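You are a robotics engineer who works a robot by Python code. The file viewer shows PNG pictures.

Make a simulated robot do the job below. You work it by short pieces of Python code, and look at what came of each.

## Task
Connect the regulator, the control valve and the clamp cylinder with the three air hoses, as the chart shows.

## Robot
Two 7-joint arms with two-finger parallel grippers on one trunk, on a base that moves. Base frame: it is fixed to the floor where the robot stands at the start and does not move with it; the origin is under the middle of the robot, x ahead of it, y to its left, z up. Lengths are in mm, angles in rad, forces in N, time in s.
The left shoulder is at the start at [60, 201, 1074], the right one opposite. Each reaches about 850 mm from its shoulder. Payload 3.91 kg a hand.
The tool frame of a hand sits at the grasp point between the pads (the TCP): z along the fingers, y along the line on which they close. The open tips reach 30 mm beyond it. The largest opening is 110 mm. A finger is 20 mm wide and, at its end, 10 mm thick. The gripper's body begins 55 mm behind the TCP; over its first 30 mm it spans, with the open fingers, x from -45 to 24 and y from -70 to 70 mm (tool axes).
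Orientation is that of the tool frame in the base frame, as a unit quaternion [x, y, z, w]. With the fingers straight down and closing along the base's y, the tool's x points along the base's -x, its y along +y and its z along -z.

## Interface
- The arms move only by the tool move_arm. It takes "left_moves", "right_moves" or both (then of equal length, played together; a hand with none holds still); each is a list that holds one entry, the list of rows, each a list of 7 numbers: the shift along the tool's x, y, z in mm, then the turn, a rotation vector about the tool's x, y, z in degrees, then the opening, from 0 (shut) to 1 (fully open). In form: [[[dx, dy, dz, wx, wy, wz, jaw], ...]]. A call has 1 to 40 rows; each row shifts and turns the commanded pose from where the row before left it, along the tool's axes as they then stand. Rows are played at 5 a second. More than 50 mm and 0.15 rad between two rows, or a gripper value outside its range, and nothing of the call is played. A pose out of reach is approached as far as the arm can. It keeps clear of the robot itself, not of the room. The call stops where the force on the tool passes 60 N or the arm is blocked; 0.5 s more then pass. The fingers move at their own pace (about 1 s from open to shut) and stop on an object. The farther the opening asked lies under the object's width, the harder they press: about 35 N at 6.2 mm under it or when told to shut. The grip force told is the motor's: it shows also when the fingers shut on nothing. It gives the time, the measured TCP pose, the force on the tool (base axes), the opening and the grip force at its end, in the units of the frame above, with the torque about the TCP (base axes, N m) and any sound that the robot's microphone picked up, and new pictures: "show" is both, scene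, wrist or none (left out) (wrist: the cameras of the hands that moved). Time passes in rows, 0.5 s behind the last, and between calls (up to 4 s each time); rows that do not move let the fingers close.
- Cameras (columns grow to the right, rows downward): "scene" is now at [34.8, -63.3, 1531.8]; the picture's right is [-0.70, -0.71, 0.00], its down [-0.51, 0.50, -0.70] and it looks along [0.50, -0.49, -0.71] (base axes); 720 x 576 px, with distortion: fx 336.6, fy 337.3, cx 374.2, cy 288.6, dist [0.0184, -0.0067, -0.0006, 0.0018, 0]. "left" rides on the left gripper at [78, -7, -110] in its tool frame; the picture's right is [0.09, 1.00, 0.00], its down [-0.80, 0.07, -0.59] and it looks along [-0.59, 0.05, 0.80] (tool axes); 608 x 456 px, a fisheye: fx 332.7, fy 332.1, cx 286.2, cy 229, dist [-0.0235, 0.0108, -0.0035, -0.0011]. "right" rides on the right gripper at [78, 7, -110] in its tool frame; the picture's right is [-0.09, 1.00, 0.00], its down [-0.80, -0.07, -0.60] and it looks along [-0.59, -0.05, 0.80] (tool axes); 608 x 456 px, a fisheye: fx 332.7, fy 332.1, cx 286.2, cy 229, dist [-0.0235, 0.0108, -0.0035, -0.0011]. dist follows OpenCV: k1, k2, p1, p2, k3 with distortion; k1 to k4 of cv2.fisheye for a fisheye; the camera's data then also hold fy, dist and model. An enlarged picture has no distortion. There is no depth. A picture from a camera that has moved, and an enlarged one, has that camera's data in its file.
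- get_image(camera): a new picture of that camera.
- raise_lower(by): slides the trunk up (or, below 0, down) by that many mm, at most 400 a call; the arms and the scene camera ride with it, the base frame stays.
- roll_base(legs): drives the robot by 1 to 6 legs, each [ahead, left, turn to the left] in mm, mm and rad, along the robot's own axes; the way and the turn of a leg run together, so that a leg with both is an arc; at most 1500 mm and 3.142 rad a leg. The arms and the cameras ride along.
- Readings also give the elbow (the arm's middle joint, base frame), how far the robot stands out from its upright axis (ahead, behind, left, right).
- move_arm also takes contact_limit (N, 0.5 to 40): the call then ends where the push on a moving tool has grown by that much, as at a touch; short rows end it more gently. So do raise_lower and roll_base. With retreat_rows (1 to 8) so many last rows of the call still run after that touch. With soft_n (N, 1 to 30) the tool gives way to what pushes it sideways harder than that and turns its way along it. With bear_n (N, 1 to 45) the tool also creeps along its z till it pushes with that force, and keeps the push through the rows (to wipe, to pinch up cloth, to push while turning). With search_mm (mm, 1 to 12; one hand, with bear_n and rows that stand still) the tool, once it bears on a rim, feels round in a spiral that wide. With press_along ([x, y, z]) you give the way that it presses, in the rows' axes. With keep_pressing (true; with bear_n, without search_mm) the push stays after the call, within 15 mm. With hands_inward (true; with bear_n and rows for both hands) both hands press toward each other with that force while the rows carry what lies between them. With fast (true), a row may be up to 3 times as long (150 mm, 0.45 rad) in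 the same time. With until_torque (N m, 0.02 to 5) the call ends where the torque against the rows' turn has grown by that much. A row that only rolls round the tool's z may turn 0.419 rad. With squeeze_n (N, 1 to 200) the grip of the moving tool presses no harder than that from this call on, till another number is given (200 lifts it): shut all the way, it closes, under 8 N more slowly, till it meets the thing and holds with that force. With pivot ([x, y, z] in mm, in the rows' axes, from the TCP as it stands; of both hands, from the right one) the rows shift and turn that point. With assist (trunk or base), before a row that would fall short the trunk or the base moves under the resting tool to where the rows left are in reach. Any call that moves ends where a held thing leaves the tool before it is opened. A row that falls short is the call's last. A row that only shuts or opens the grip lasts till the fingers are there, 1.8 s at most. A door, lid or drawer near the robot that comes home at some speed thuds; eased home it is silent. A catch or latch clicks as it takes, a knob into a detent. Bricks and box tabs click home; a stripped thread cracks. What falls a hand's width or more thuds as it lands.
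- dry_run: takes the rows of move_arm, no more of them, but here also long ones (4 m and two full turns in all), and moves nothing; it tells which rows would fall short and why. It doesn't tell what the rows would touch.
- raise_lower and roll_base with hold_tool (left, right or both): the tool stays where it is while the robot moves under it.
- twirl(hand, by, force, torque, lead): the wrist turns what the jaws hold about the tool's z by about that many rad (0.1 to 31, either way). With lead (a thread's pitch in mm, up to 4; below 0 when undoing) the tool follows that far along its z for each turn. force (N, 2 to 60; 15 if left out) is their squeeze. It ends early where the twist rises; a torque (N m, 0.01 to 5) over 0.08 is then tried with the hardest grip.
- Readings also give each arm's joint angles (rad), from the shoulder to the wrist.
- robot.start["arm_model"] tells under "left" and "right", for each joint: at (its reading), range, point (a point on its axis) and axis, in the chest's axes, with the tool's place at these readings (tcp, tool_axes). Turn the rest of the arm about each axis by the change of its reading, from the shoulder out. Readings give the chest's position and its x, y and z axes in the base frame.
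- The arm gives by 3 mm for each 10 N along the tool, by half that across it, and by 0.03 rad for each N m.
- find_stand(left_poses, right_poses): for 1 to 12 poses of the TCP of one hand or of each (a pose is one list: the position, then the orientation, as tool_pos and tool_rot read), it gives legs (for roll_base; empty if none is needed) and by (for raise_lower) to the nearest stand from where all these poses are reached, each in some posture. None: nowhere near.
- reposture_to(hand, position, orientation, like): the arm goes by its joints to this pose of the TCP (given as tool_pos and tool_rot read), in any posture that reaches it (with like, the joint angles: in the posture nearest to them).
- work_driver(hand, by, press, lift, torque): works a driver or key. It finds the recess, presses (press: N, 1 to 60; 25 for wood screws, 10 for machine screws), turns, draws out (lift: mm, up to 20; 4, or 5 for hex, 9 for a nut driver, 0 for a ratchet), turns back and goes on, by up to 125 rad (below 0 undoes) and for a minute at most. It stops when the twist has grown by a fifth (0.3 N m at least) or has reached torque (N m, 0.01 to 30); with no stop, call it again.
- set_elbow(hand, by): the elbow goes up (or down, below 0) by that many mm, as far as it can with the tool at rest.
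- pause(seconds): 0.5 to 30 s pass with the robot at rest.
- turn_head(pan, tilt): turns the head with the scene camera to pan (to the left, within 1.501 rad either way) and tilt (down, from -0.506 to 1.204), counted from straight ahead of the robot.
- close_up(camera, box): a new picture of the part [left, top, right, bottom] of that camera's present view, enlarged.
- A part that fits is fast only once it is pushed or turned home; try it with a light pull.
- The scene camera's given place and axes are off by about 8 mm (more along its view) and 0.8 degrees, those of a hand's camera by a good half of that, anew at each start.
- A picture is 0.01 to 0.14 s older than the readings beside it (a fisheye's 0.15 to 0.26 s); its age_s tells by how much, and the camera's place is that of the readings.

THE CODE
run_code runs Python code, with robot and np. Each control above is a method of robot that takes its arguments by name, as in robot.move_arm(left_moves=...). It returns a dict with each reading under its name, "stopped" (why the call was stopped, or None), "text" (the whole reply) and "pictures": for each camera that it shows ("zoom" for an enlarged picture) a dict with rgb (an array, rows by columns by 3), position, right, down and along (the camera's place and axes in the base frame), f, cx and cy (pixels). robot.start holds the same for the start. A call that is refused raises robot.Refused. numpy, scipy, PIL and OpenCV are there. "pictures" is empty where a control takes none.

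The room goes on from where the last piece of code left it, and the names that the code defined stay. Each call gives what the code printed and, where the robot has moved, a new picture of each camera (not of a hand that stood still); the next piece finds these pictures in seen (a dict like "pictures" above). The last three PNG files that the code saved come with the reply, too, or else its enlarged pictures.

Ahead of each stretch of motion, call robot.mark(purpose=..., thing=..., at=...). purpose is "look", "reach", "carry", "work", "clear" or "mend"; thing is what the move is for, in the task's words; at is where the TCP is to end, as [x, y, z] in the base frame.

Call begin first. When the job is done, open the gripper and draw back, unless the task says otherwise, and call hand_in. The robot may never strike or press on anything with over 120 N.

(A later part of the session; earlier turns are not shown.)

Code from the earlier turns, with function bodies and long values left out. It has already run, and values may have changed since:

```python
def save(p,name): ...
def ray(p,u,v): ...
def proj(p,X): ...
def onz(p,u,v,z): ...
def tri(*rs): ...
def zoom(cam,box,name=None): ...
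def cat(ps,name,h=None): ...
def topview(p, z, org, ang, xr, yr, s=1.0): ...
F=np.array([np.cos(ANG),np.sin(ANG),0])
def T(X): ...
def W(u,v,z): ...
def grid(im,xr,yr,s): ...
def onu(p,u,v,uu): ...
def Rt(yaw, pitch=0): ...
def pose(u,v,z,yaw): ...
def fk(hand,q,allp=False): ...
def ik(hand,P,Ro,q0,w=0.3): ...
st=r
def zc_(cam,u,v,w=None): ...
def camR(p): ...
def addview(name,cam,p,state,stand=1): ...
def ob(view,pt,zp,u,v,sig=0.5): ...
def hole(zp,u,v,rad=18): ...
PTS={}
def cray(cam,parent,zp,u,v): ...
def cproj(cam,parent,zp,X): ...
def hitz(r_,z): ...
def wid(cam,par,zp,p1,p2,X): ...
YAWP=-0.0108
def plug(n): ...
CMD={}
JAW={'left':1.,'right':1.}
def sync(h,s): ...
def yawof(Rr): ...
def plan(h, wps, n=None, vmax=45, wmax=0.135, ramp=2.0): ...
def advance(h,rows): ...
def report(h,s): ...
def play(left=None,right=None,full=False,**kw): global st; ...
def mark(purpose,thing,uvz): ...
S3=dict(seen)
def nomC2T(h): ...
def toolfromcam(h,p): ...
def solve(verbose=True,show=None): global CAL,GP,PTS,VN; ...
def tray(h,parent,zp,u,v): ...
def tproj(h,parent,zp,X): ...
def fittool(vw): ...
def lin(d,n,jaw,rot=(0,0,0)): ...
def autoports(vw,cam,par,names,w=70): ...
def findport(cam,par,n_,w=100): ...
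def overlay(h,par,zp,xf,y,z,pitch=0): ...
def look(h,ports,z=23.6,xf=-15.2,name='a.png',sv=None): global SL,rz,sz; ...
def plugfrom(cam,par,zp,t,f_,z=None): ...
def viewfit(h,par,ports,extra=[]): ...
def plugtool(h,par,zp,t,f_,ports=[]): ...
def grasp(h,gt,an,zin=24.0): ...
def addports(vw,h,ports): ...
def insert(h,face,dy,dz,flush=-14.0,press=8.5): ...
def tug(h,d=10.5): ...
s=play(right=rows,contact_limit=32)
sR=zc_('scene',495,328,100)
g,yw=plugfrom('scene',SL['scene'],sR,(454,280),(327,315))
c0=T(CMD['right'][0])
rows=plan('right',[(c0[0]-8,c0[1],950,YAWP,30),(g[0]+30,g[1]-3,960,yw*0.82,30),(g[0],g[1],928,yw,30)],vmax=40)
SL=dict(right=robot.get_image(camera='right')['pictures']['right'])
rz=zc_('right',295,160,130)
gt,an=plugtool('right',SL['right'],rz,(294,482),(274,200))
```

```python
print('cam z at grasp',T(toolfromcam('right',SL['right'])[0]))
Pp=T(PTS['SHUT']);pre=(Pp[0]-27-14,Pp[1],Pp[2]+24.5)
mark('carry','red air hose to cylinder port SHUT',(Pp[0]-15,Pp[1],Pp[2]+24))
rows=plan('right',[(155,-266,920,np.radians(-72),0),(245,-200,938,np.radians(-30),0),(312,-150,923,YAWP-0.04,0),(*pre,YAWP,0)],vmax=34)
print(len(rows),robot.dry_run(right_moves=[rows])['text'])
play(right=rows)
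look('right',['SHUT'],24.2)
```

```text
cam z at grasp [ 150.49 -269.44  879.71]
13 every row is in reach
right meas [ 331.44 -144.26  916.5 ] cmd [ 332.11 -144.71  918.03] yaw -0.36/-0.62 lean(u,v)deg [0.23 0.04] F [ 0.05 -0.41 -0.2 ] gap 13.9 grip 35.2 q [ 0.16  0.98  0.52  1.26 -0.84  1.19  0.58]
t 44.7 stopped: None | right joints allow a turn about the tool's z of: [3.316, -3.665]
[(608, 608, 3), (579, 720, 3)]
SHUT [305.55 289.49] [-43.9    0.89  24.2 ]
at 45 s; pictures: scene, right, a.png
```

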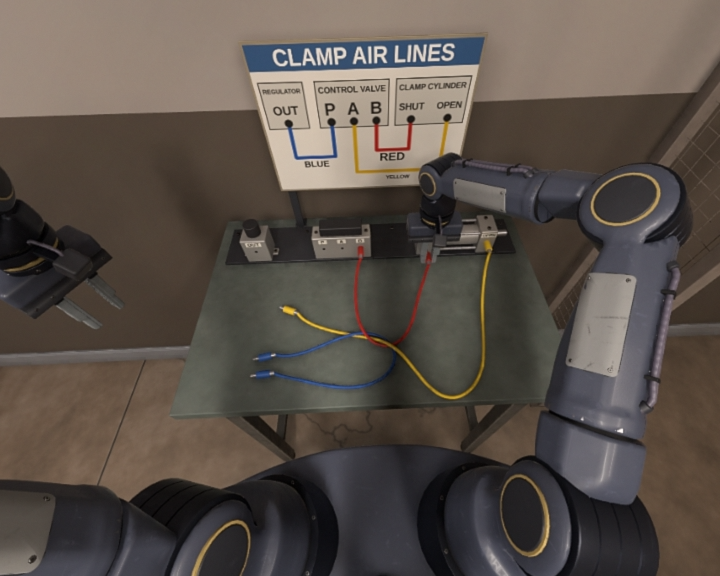

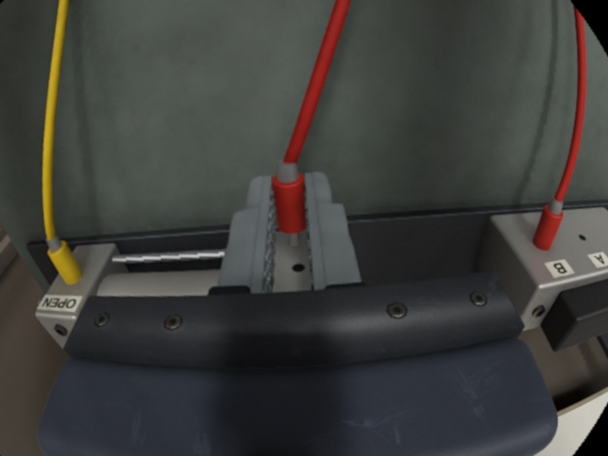

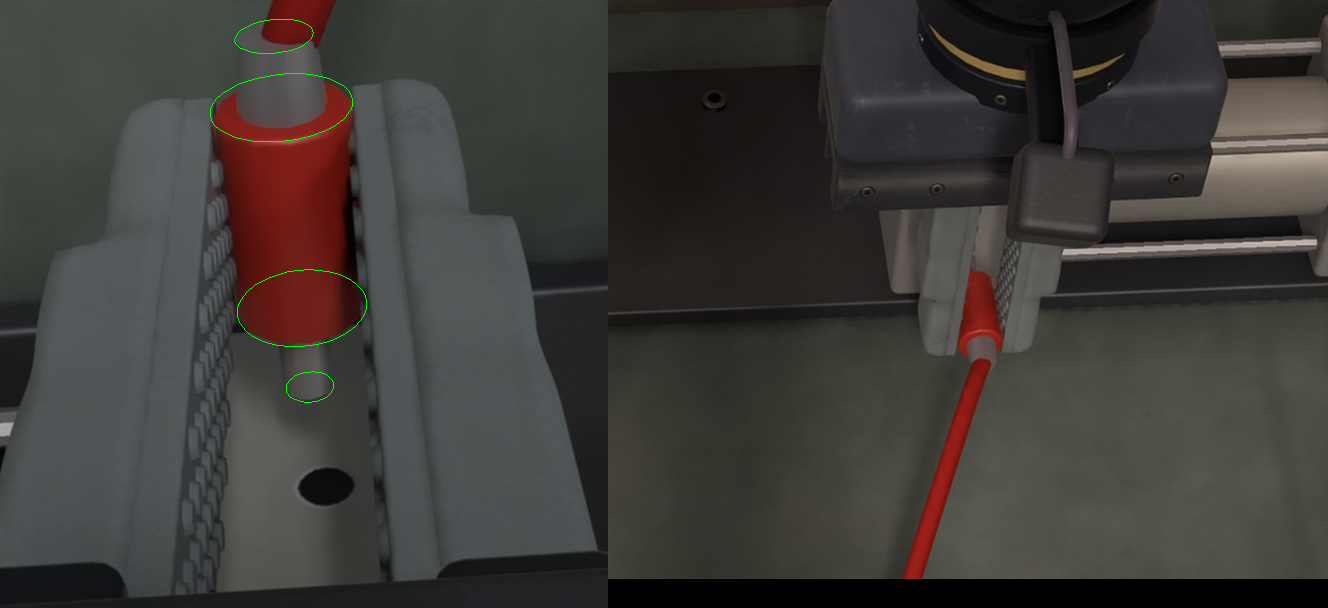

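```python
tp,tR=addports('r9','right',['SHUT','A'])
print(hitz(tray('right',SL['right'],rz,305,391),23.7),hitz(tray('right',SL['right'],rz,278,37),23.7))
zp,h_=findport('right',SL['right'],'A');print(h_);save(zp,'a.png')
```

```text
tool [ 329.38 -145.17  916.92] cam [ 329.73 -145.05  916.47] read [ 331.44 -144.26  916.5 ]
SHUT [ 373.17 -144.66  893.35] in tool [-43.64   0.89  23.84]
A [375.48  59.87 893.09] in tool [-43.99 205.43  24.42]
axis in tool [-999.98   -1.27    6.11]
[-27.48  -0.58  23.7 ] [18.82  0.46 23.7 ]
(np.float64(387.37125748502996), np.float64(297.9446107784431))
at 45 s; pictures: a.png
```

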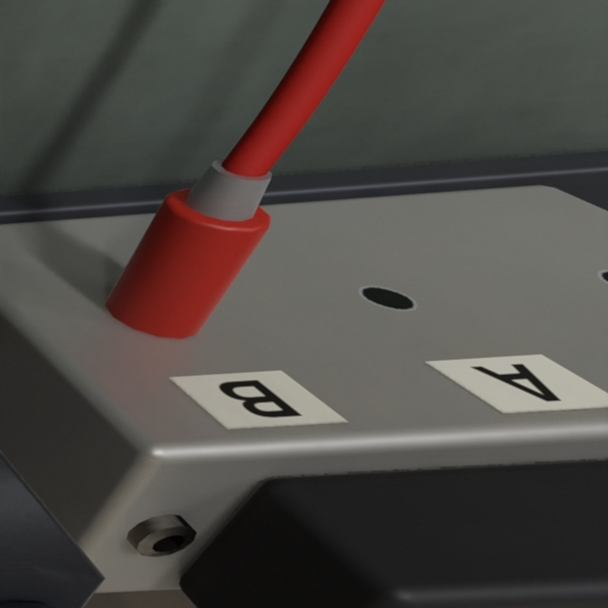

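```python
def insert(h,face,dy,dz,rot=0,flush=-14.3,press=8.0,pitch=0):
    tot=flush-face; a=tot-4.5   # up to just short of the seal
    first=min(9.,tot-16);b_=4.5+press
    rows=[[-first*f_,dy*f_,dz*f_,0,pitch*f_,rot*f_,0] for f_ in (.45,.55)]+[[-(a-first)/4,0,0,0,0,0,0]]*4
    s=play(**{h:[[float(x) for x in r_] for r_ in rows]},contact_limit=12)
    if s['stopped']: return False
    s=play(**{h:[[-b_*f_,0,0,0,0,0,0] for f_ in (.25,.25,.2,.17,.13)]+[[0,0,0,0,0,0,0]]*2},contact_limit=32)
    return 'snap' in s['text'] and not s['stopped']
mark('work','red air hose into cylinder port SHUT',(Pp[0]-14,Pp[1],Pp[2]+23.5))
ok=insert('right',-43.6,0.6,0,-1.0);print(ok)
if ok: tug('right')
look('right',['A'],23.8)
sB=zc_('scene',275,345,120);save(sB,'b.png')
```

```text
right meas [ 352.48 -145.48  918.7 ] cmd [ 356.92 -144.06  918.03] yaw 0.09/0.38 lean(u,v)deg [-0.43 -0.2 ] F [-7.71 -2.52  4.1 ] gap 13.9 grip 34.6 q [ 0.13  1.04  0.51  1.11 -0.83  1.26  0.51]
t 46.2 stopped: None | right joints allow a turn about the tool's z of: [3.316, -3.665]
right meas [ 356.92 -145.01  918.1 ] cmd [ 369.42 -143.98  918.03] yaw 0.34/0.38 lean(u,v)deg [-1.33 -0.37] F [-26.45  -3.29   5.9 ] gap 13.9 grip 34.7 q [ 0.12  1.07  0.5   1.05 -0.83  1.3   0.48]
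t 47.8 stopped: None | left_mean force: [0.19, 0.14, -0.23] / right_mean force: [-25.2, 6.39, 5.11] / right joints allow a turn about the tool's z of: [3.142, -3.491] / heard: snap
True
right meas [ 358.46 -145.37  917.9 ] cmd [ 358.92 -144.05  918.03] yaw 0.34/0.38 lean(u,v)deg [ 0.04 -0.22] F [-1.59 -2.78  1.6 ] gap 13.9 grip 35.0 q [ 0.13  1.04  0.5   1.1  -0.83  1.25  0.5 ]
t 48.9 stopped: None | left_mean force: [0.29, -0.26, -0.1] / right_mean force: [-2.84, -1.81, 2.18] / right joints allow a turn about the tool's z of: [3.316, -3.665]
[(608, 608, 3), (579, 720, 3)]
A [465.38 312.12] [-18.37 204.05  23.8 ]
at 49 s; pictures: scene, right, a.png, b.png
```

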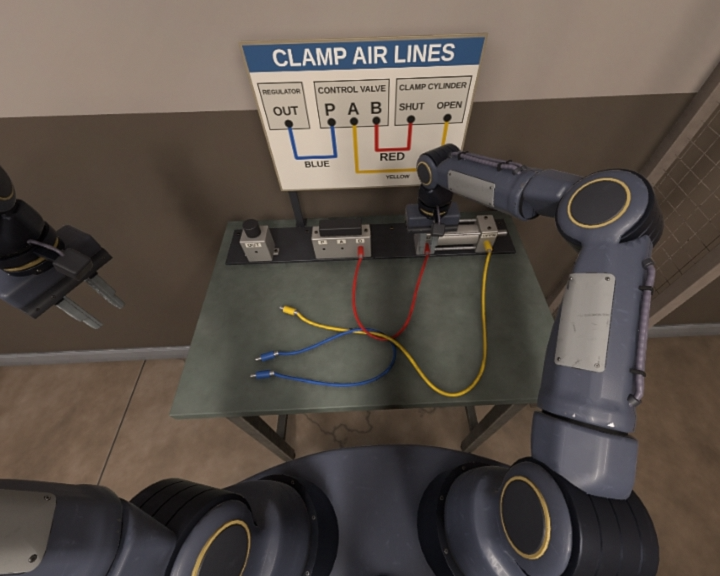

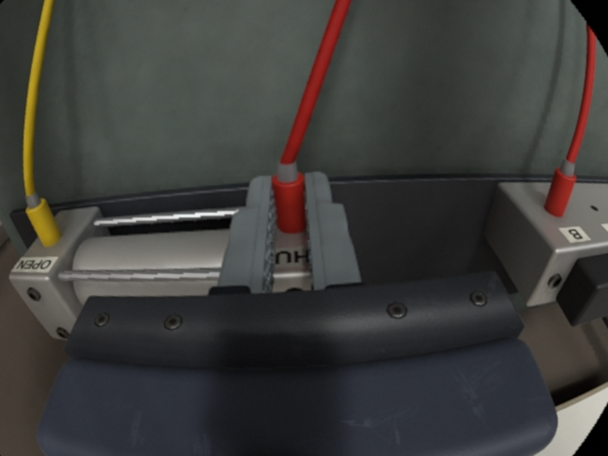

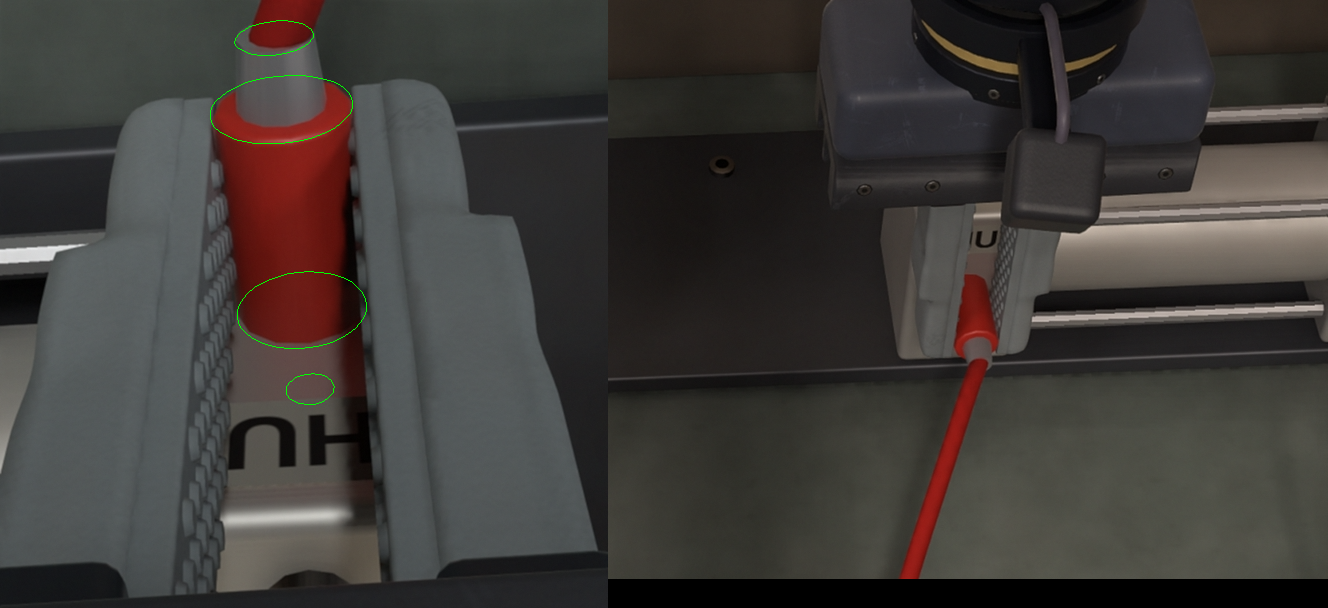

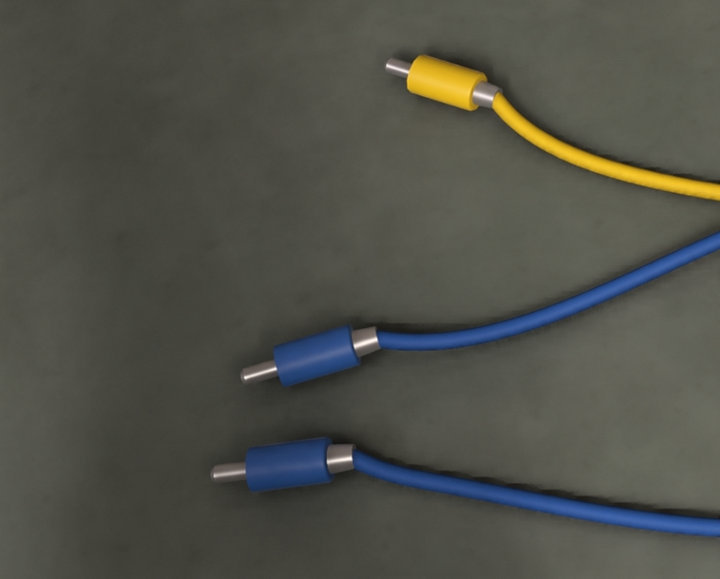

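```python
play(right=[[2,0,0,0,0,0,0]]*2+[[0,0,0,0,0,0,0]]*2)
look('right',['A'],23.8)
sB=zc_('scene',275,345,120);save(sB,'b.png')
sH=zc_('scene',375,335,120);save(sH,'c.png')
```

```text
right meas [ 358.05 -145.42  917.6 ] cmd [ 354.92 -144.08  918.03] yaw 0.45/0.38 lean(u,v)deg [0.81 0.04] F [ 9.56 -0.51 -1.2 ] gap 13.9 grip 35.0 q [ 0.13  1.03  0.5   1.13 -0.84  1.23  0.51]
t 49.8 stopped: None | left_mean force: [-0.31, 0.14, 0.08] / right_mean force: [9.13, -4.86, -0.19] / right joints allow a turn about the tool's z of: [3.316, -3.665]
[(608, 608, 3), (579, 720, 3)]
A [460.65 316.84] [-18.45 203.43  23.8 ]
at 50 s; pictures: scene, a.png, b.png, c.png
```

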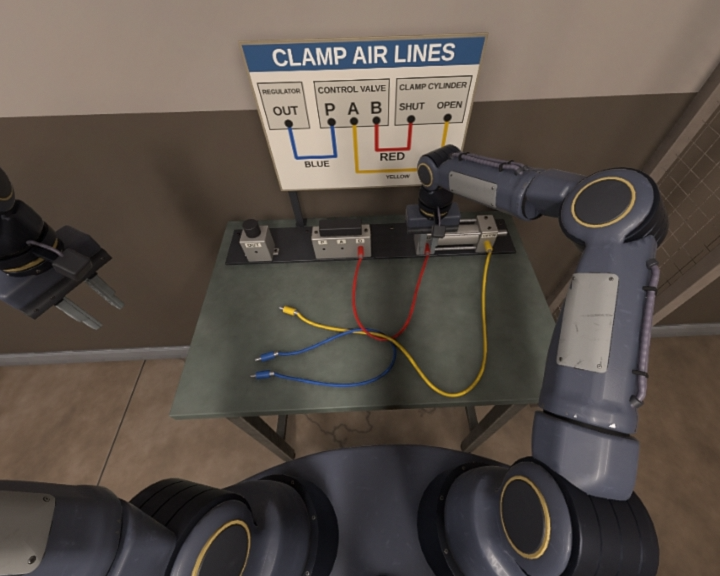

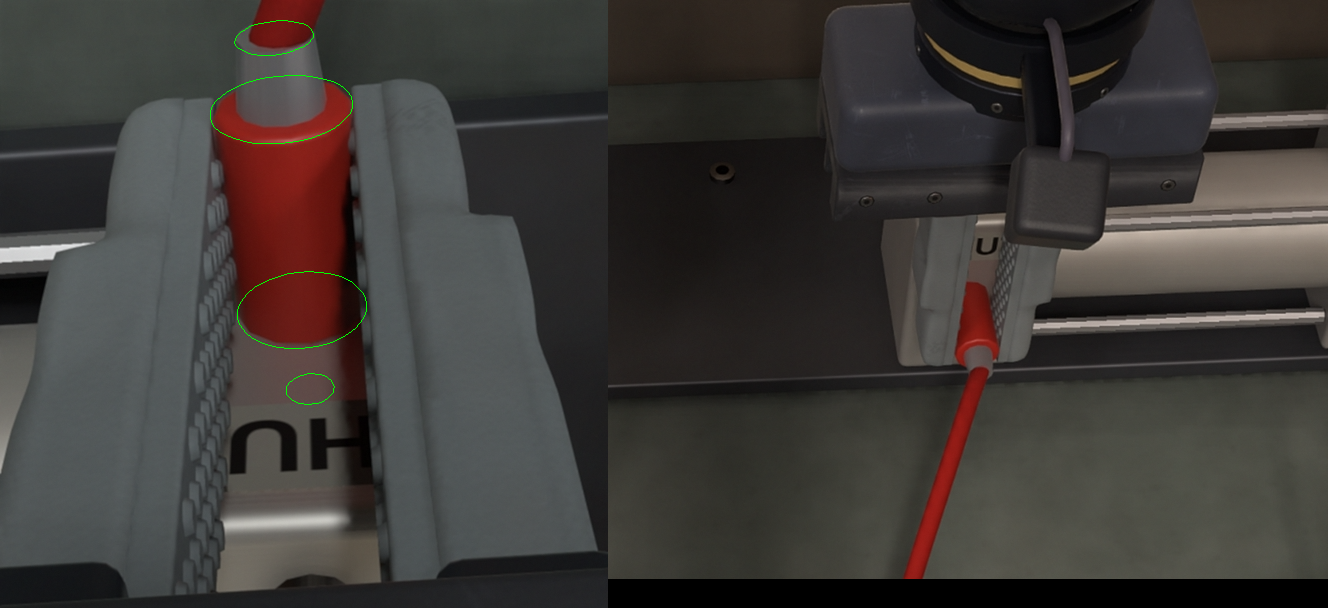

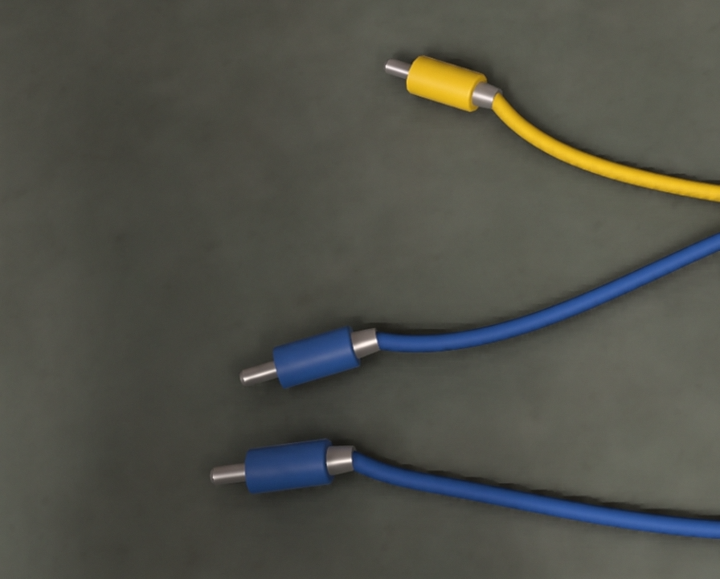

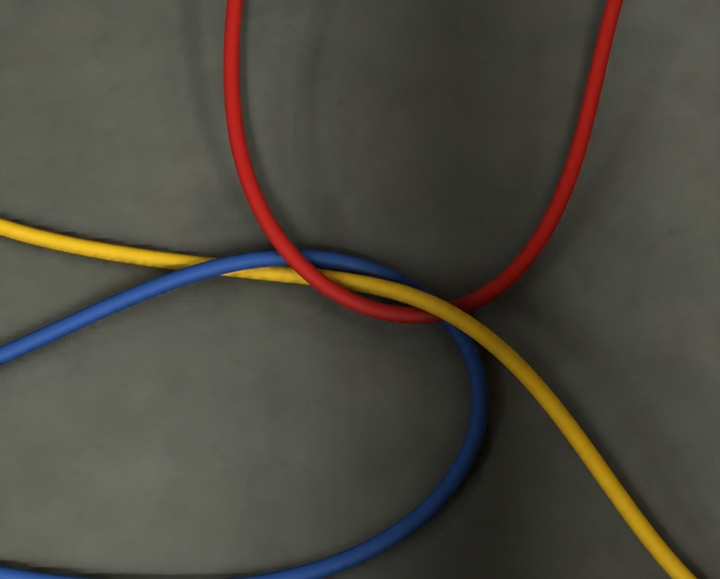

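```python
g,yw=plugfrom('scene',SL['scene'],sB,(242,378),(365,342))
c0=T(CMD['right'][0])
mark('clear','red air hose at cylinder port SHUT',(120,-400,1090))
play(right=[[-3,0,0,0,0,0,0],[0,0,0,0,0,0,30/110]])
wr=[(c0[0]-8,c0[1],955,0,30),(120,-400,1090,0,70)]
CMD['left']=((np.array(st['left_tool_pos'])+toolfromcam('left',S3['left'])[0])/2,CMD['left'][1])
wl=[(g[0],g[1]+5,975,yw*0.98,30),(g[0],g[1],928,yw,30)]
n=max(len(plan('right',wr,vmax=40)),len(plan('left',wl,vmax=40)));rr=plan('right',wr,n);rl=plan('left',wl,n)
print(n,robot.dry_run(left_moves=[rl],right_moves=[rr])['text'])
mark('reach','blue air hose, first plug',(g[0],g[1],881))
play(left=rl,right=rr)
SL=dict(left=robot.get_image(camera='left')['pictures']['left']);rz=zc_('left',300,140,130);save(rz,'a.png')
```

```text
len 42.264465525348456
[117.87 215.73 857.  ] 105.05042905282536
right meas [ 357.23 -145.    915.7 ] cmd [ 357.92 -144.06  918.03] yaw 0.34/0.38 lean(u,v)deg [0.22 0.04] F [ 0.04 -0.63 -0.8 ] gap 29.5 grip 0.1 q [ 0.13  1.04  0.5   1.11 -0.83  1.24  0.5 ]
t 51.5 stopped: None | right joints allow a turn about the tool's z of: [3.316, -3.665]
13 every row is in reach
left meas [116.65 214.28 929.5 ] cmd [117.87 215.73 928.  ] yaw 105.01/105.05 lean(u,v)deg [-0.2  0.1] F [-0.09 -0.58 -0.7 ] gap 29.1 grip 0.0 q [-0.4   0.42 -0.43  2.13 -0.3   0.65  2.08]
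right meas [ 120.03 -401.98 1088.1 ] cmd [ 120. -400. 1090.] yaw 0.21/0.00 lean(u,v)deg [0.23 0.04] F [0.09 0.58 0.8 ] gap 68.6 grip 0.0 q [ 0.86  0.09  0.54  1.69 -0.4   1.28 -0.23]
t 55.1 stopped: None | left joints allow a turn about the tool's z of: [5.76, -2.269] / right joints allow a turn about the tool's z of: [3.142, -2.793]
at 55 s; pictures: scene, right, left, a.png
```

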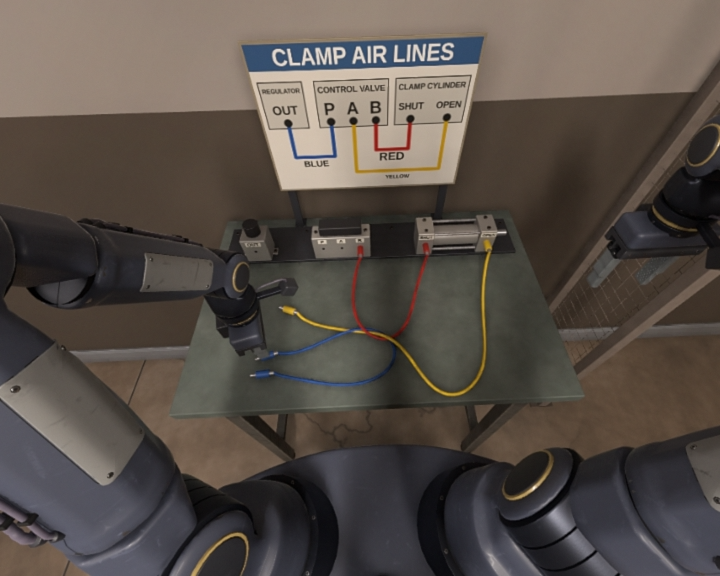

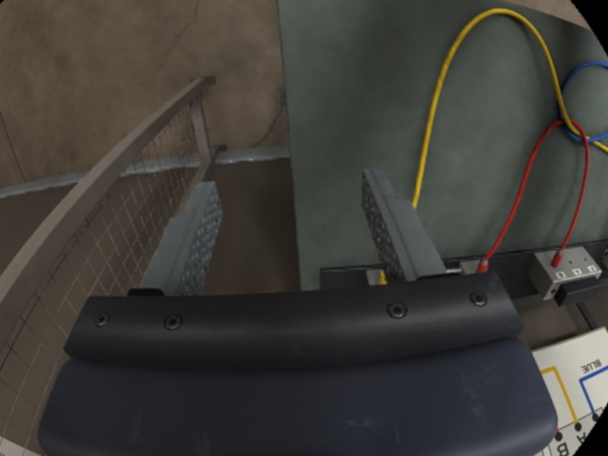

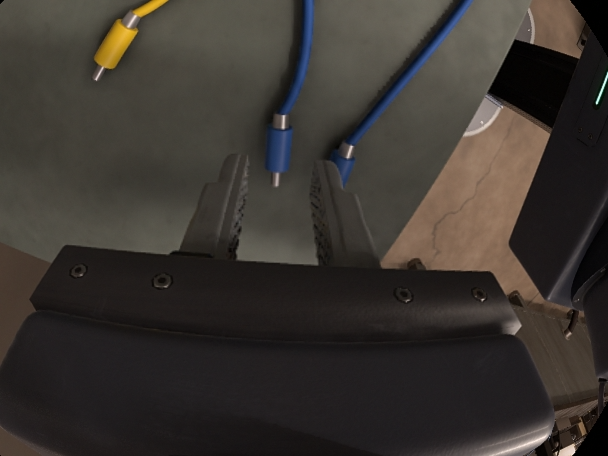

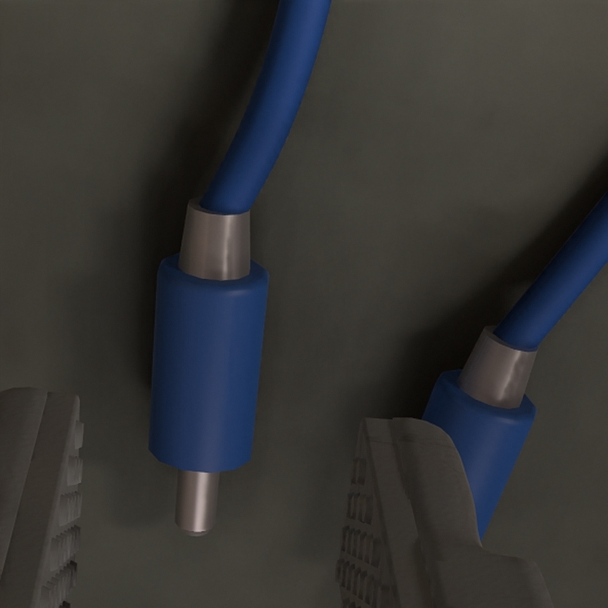

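```python
gt,an=plugtool('left',SL['left'],rz,(195,526),(217,238));print(gt,an)
print('neighbour',hitz(tray('left',SL['left'],rz,500,367),gt[2]))
assert abs(gt[0])<6 and abs(gt[1])<5 and 68<gt[2]<75
def grasp(h,gt,an,zin=24.0):
    rows=lin([gt[0],gt[1],gt[2]-zin],4,JAW[h],(0,0,an))+[[0,0,0,0,0,0,0.]]*2
    play(**{h:rows});look(h,[],zin);print('cam z',T(toolfromcam(h,SL[h])[0]))
grasp('left',gt,an)
```

```text
viewfit [0. 0. 0. 0. 0. 0.] cost 0.0
tool [116.9  214.55 928.97] tip [-28.55  -1.06  71.97] ferr [13.82 -1.16 71.97] len 42.374201651010424 ang -0.12597657261325385
[-1.36 -1.12 71.97] -0.12597657261325385
neighbour [-0.34 38.89 71.97]
left meas [117.33 216.38 880.8 ] cmd [118.6  217.34 880.03] yaw 105.01/105.18 lean(u,v)deg [-0.2  0.1] F [ 0.72 -1.54  1.6 ] gap 13.5 grip 35.0 q [-0.34  0.56 -0.42  2.15 -0.28  0.48  2.06]
t 57.2 stopped: None | left_mean force: [1.55, -0.09, 1.4] / right_mean force: [-0.04, 0.02, -0.01] / left joints allow a turn about the tool's z of: [5.76, -2.269]
[(608, 608, 3), (579, 720, 3)]
cam z [117.65 216.62 879.36]
at 57 s; pictures: scene, left, a.png
```

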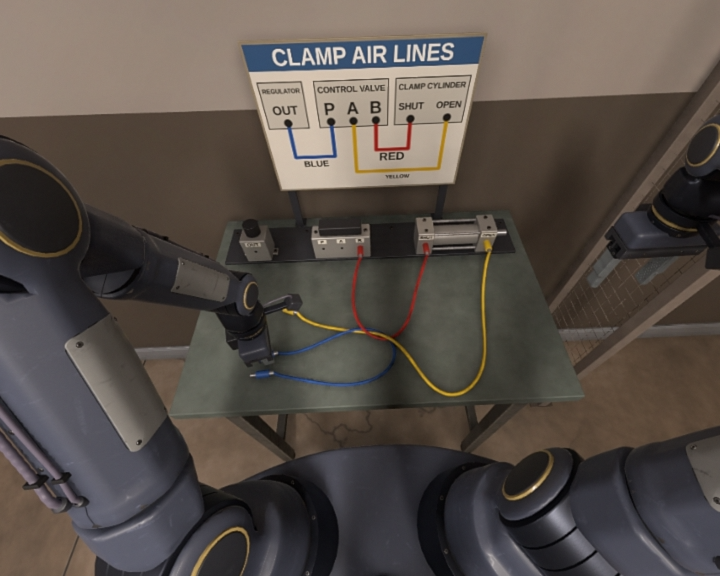

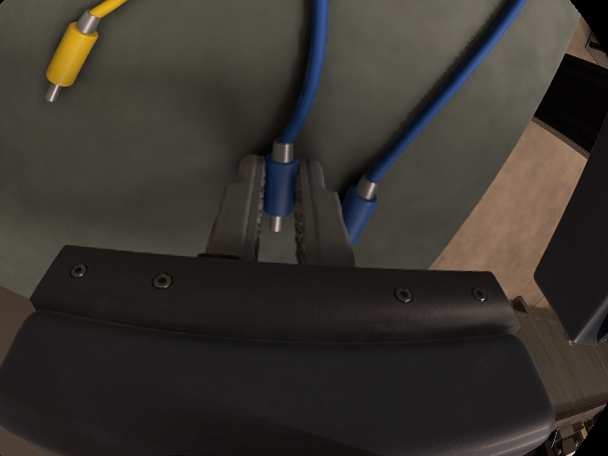

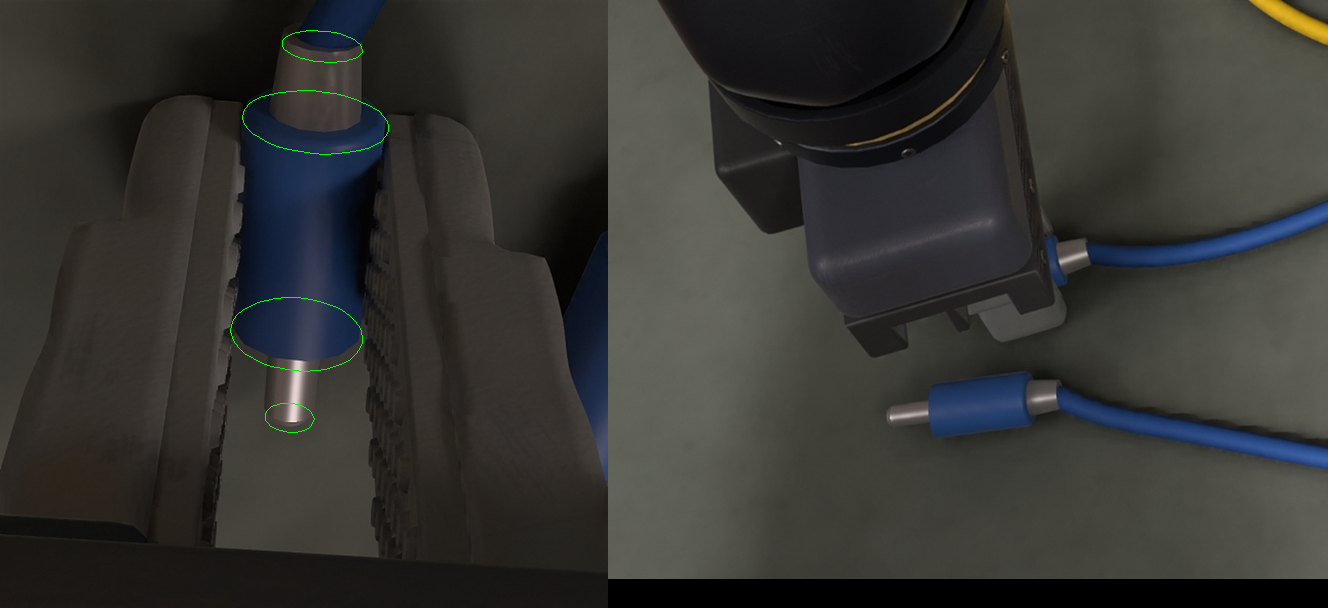

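```python
SG=dict(SL);lY=zc_('left',72,58,110)
Pp=T(PTS['P']);pre=(Pp[0]-27-13,Pp[1]+0.5,Pp[2]+23.2)
mark('carry','blue air hose to valve port P',(Pp[0]-14,Pp[1],Pp[2]+23))
rows=plan('left',[(124,212,925,np.radians(98),0),(225,150,960,np.radians(45),0),(312,110,925,YAWP+0.06,0),(*pre,YAWP,0)],vmax=34)
print(len(rows),robot.dry_run(left_moves=[rows])['text'])
play(left=rows)
look('left',['P','A'],23.2)
```

```text
17 every row is in reach
left meas [334.77 103.67 915.2 ] cmd [335.89 105.3  916.36] yaw -0.71/-0.62 lean(u,v)deg [-0.04  0.23] F [-1.02 -0.41  0.3 ] gap 13.5 grip 35.1 q [-0.17  0.99  0.07  1.19 -0.46  1.09  0.44]
t 61.5 stopped: None | left joints allow a turn about the tool's z of: [3.665, -3.316]
[(608, 608, 3), (579, 720, 3)]
P [296.68 282.21] [-42.7   1.9  23.2]
A [317.91 281.77] [-42.98 -43.49  23.2 ]
at 62 s; pictures: scene, left, a.png
```

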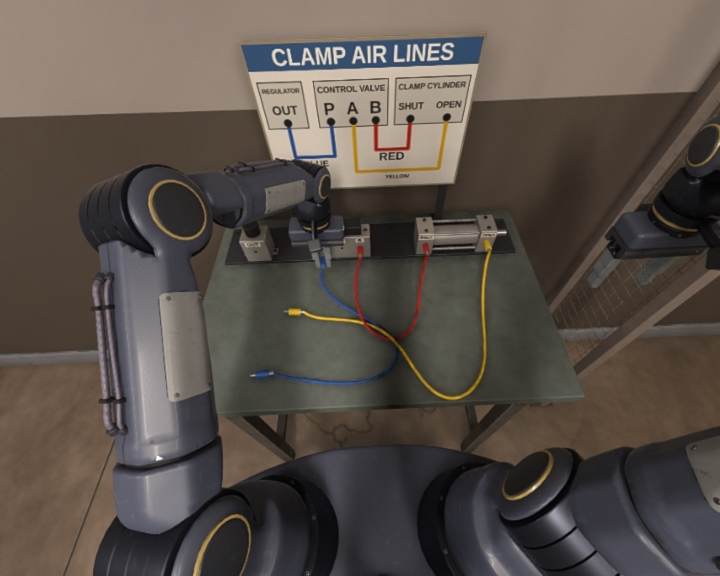

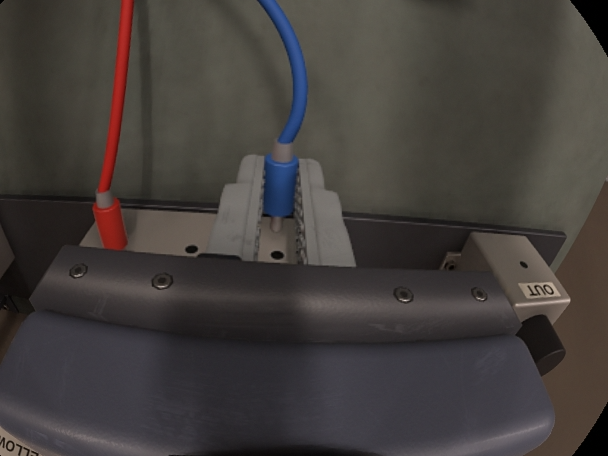

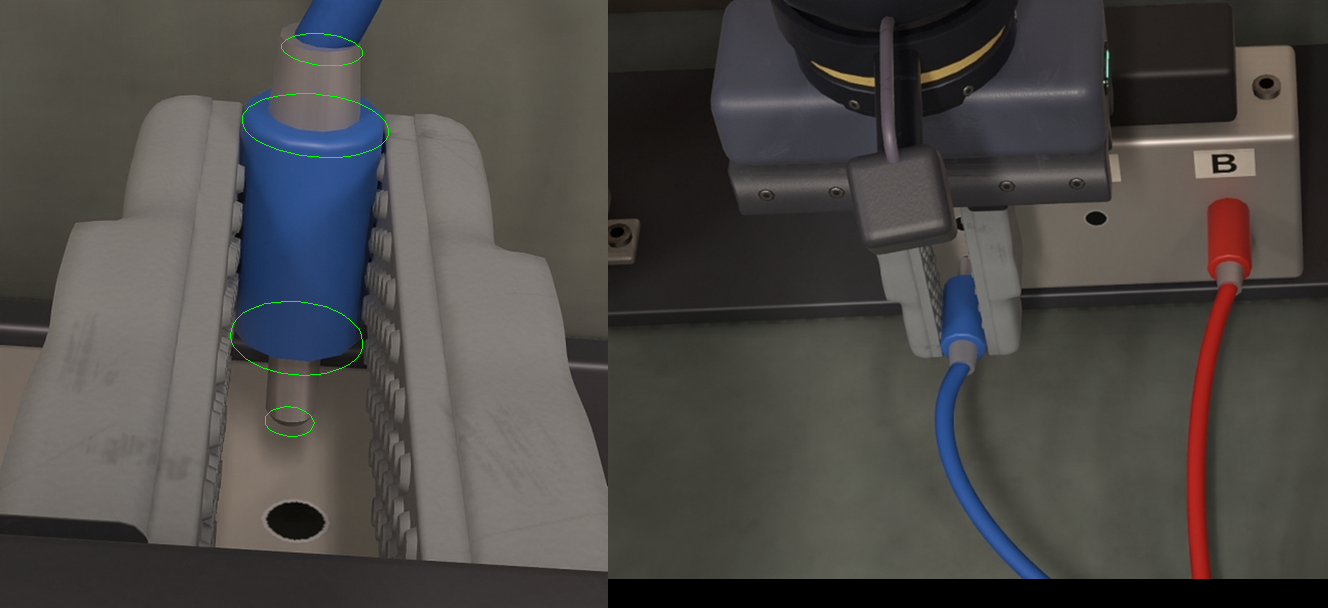

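```python
tp,tR=addports('l10','left',['P','A','OUT'])
for z in (22,23,24):
    t_=hitz(tray('left',SL['left'],rz,290,413),z);f_=hitz(tray('left',SL['left'],rz,321,38),z);print(z,t_,f_,np.linalg.norm(t_-f_))
save(lY,'a.png')
```

```text
tool [334.13 103.28 915.  ] cam [333.6  102.8  914.23] read [334.77 103.67 915.2 ]
P [375.82 104.67 892.94] in tool [-41.69   1.85  22.03]
A [375.37  59.75 892.88] in tool [-41.88 -43.07  21.84]
OUT [377.8  269.43 893.06] in tool [-41.38 166.62  22.84]
axis in tool [-999.99    3.19   -1.15]
22 [-25.14   0.    22.  ] [20.35 -0.2  22.  ] 45.485646373637124
23 [-25.88   0.04  23.  ] [19.96 -0.17 23.  ] 45.837283343859255
24 [-26.62   0.07  24.  ] [19.57 -0.14 24.  ] 46.1889203140814
at 62 s; pictures: a.png
```

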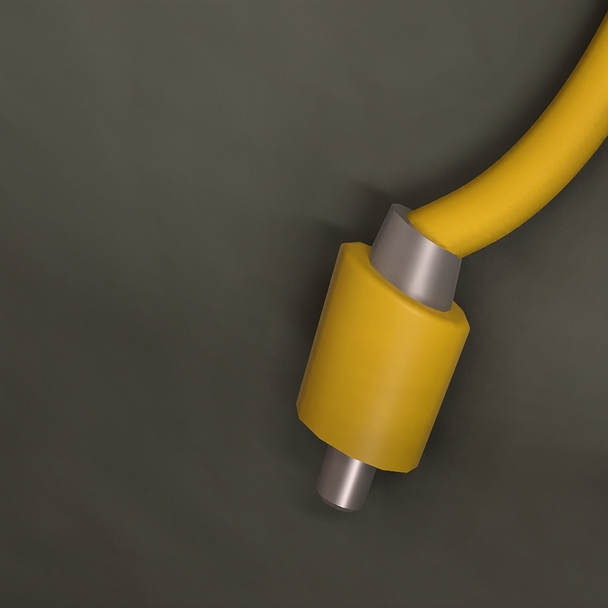

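```python
def autotug(h):
    f_=-np.array(st[h+'_mean force'])@F
    return tug(h,float(np.clip((f_+7)/2.35,6,16)))
mark('work','blue air hose into valve port P',(Pp[0]-13,Pp[1],Pp[2]+23))
ok=insert('left',-41.7,1.8,-1.0,0,flush=-13.2,press=7.5);print(ok)
if ok: autotug('left')
look('left',['A','OUT'],23.2,xf=-13.8)
sY=zc_('scene',300,340,130);save(sY,'b.png')
```

```text
left meas [357.45 104.28 917.6 ] cmd [359.9  106.84 917.36] yaw -0.94/-0.62 lean(u,v)deg [-0.4   0.28] F [-6.58 -1.32  2.2 ] gap 13.5 grip 34.8 q [-0.17  1.05  0.08  1.05 -0.45  1.16  0.4 ]
t 63.0 stopped: None | left joints allow a turn about the tool's z of: [3.665, -3.142]
left meas [361.9 103.9 917.7] cmd [371.9  106.71 917.36] yaw -0.94/-0.62 lean(u,v)deg [-1.21  0.24] F [-20.46   0.05   4.7 ] gap 13.5 grip 34.6 q [-0.16  1.08  0.08  0.99 -0.44  1.21  0.38]
t 64.6 stopped: None | left_mean force: [-19.43, 8.07, 4.64] / right_mean force: [0.1, 0.12, 0.21] / left joints allow a turn about the tool's z of: [3.665, -3.142] / heard: snap
True
left meas [361.27 104.4  918.  ] cmd [359.97 106.84 917.36] yaw -0.72/-0.62 lean(u,v)deg [0.45 0.08] F [ 6.48 -0.33 -0.9 ] gap 13.5 grip 34.7 q [-0.17  1.05  0.07  1.05 -0.45  1.15  0.4 ]
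t 65.7 stopped: None | left_mean force: [5.45, -3.23, 0.54] / right_mean force: [0.0, 0.04, -0.12] / left joints allow a turn about the tool's z of: [3.665, -3.142]
[(608, 608, 3), (579, 720, 3)]
A [322.  307.3] [-13.26 -44.32  23.2 ]
OUT [240.8  297.56] [-12.5  162.31  23.2 ]
at 66 s; pictures: scene, left, a.png, b.png
```

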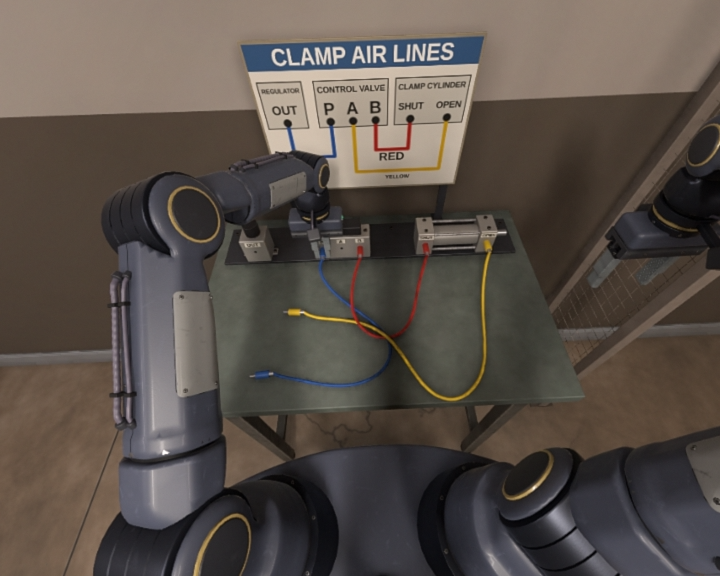

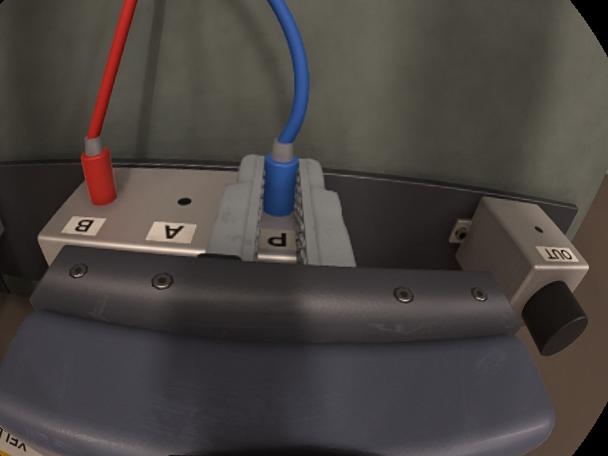

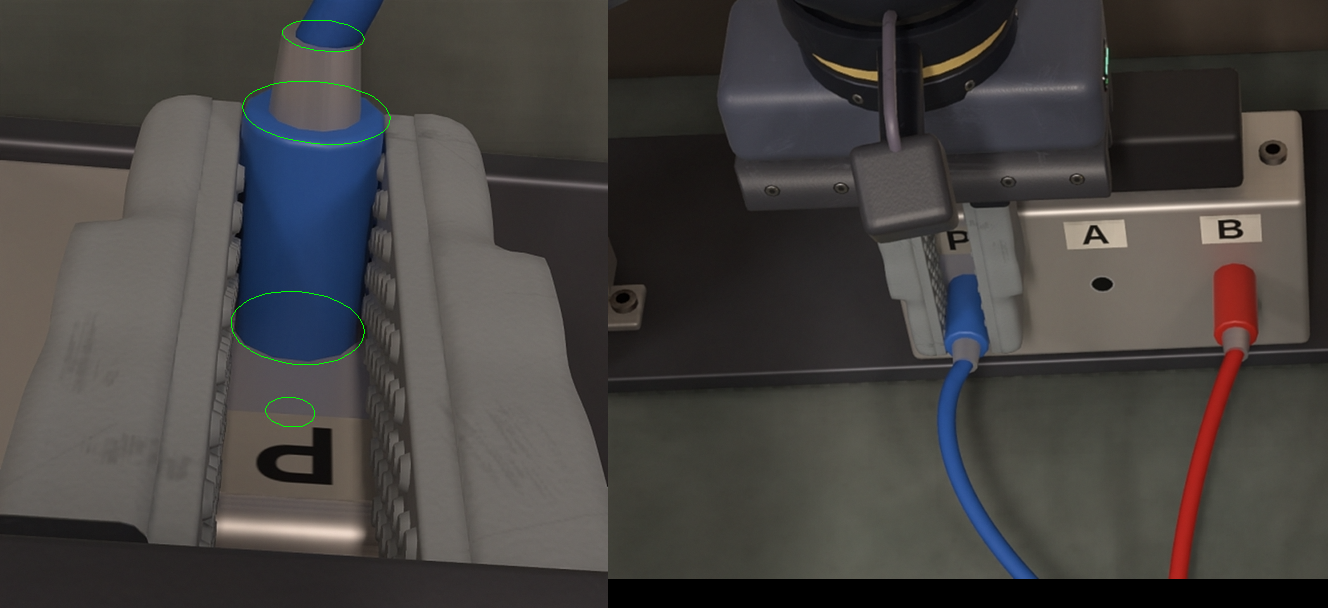

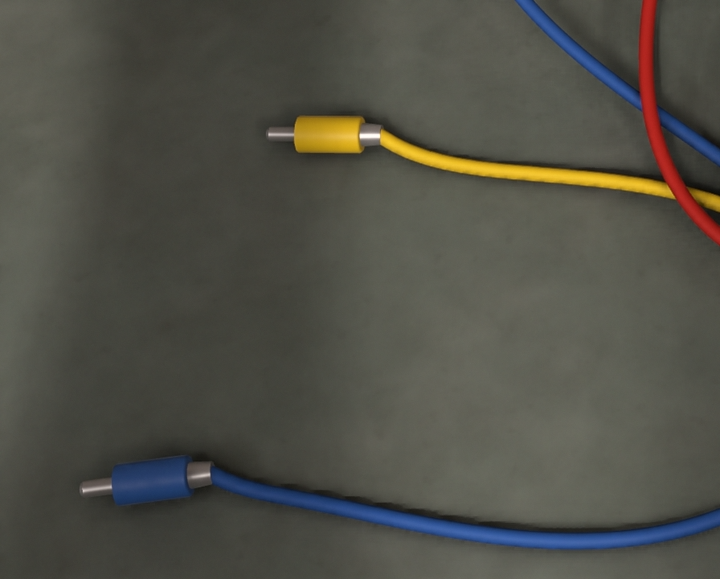

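```python
ZP=856.6
g,yw=plugfrom('scene',SL['scene'],sY,(268,134),(370,135))
c0=T(CMD['left'][0])
mark('clear','blue air hose at valve port P',(c0[0]-8,c0[1],950))
play(left=[[-2,0,0,0,0,0,0],[0,0,0,0,0,0,30/110]])
rows=plan('left',[(c0[0]-8,c0[1],950,YAWP,30),(g[0]+22,g[1]-6,960,yw*0.84,30),(g[0]+1,g[1]+1,927,yw,30)],vmax=40)
print(len(rows),robot.dry_run(left_moves=[rows])['text'])
mark('reach','yellow air hose, second plug',(g[0],g[1],881))
play(left=rows)
SL=dict(left=robot.get_image(camera='left')['pictures']['left']);rz=zc_('left',285,140,130);save(rz,'a.png')
```

```text
len 41.854962407396485
[221.9  167.67 856.6 ] 85.75900281155761
left meas [360.4  105.78 917.4 ] cmd [361.97 106.81 917.36] yaw -0.94/-0.62 lean(u,v)deg [0. 0.] F [ 0.22 -0.56  1.1 ] gap 29.5 grip 0.1 q [-0.16  1.05  0.07  1.04 -0.45  1.16  0.39]
t 66.7 stopped: None | left joints allow a turn about the tool's z of: [3.665, -3.142]
15 every row is in reach
left meas [221.51 168.34 926.6 ] cmd [222.9  168.67 927.  ] yaw 85.67/85.76 lean(u,v)deg [-0.02  0.16] F [-0.46  0.35 -0.2 ] gap 29.5 grip 0.1 q [-0.35  0.67 -0.29  1.74 -0.23  0.81  1.77]
t 70.0 stopped: None | left joints allow a turn about the tool's z of: [5.411, -2.269]
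at 70 s; pictures: scene, left, a.png
```

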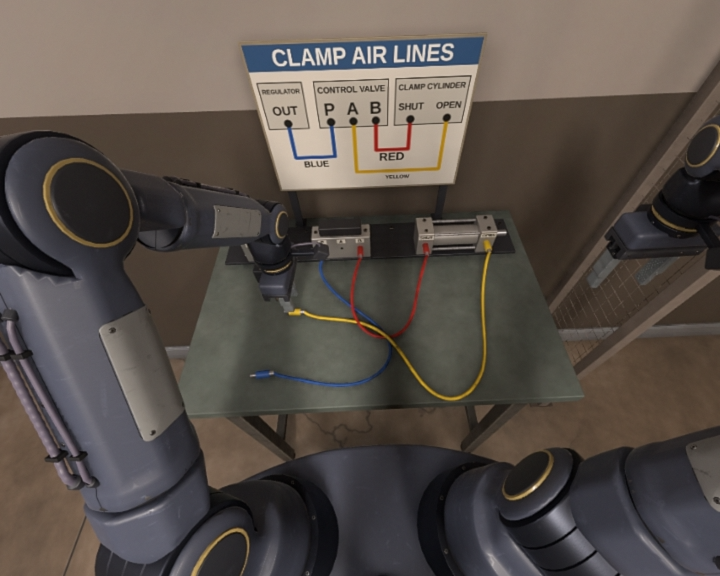

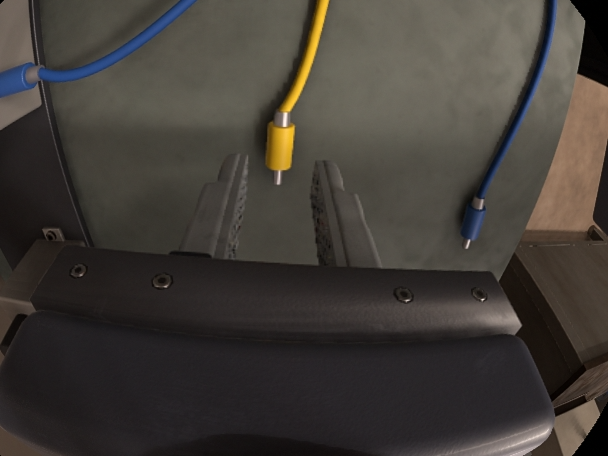

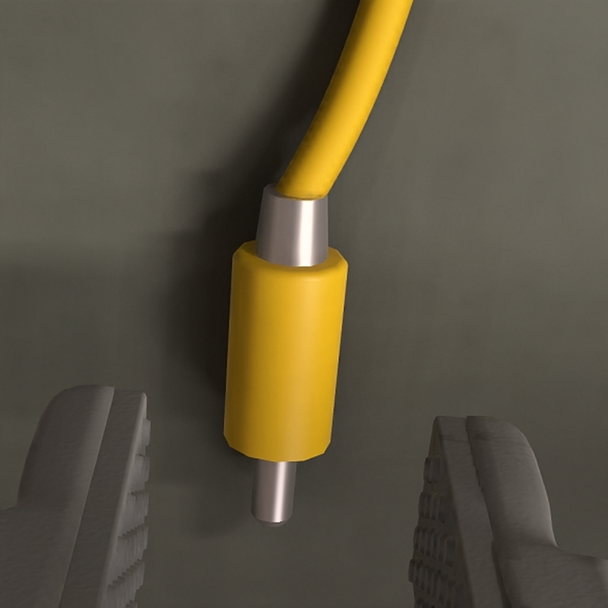

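```python
gt,an=plugtool('left',SL['left'],rz,(272,513),(294,224));print(gt,an)
assert abs(gt[0])<6 and abs(gt[1])<5 and 67<gt[2]<75
grasp('left',gt,an)
```

```text
viewfit [0. 0. 0. 0. 0. 0.] cost 0.0
tool [221.44 168.19 926.2 ] tip [-25.14  -0.3   69.6 ] ferr [16.02 -0.5  69.6 ] len 41.1599403766984 ang -0.2859402474365085
[ 1.44 -0.43 69.6 ] -0.2859402474365085
left meas [222.71 166.12 880.7 ] cmd [223.23 167.2  881.4 ] yaw 86.08/86.04 lean(u,v)deg [0.14 0.19] F [-0.15  0.37  0.2 ] gap 13.4 grip 35.0 q [-0.3   0.77 -0.28  1.75 -0.26  0.69  1.8 ]
t 72.1 stopped: None | left_mean force: [0.13, 0.25, -0.29] / right_mean force: [0.14, -0.23, 0.37] / left joints allow a turn about the tool's z of: [5.411, -2.269]
[(608, 608, 3), (579, 720, 3)]
cam z [220.93 167.02 880.36]
at 72 s; pictures: scene, left, a.png
```

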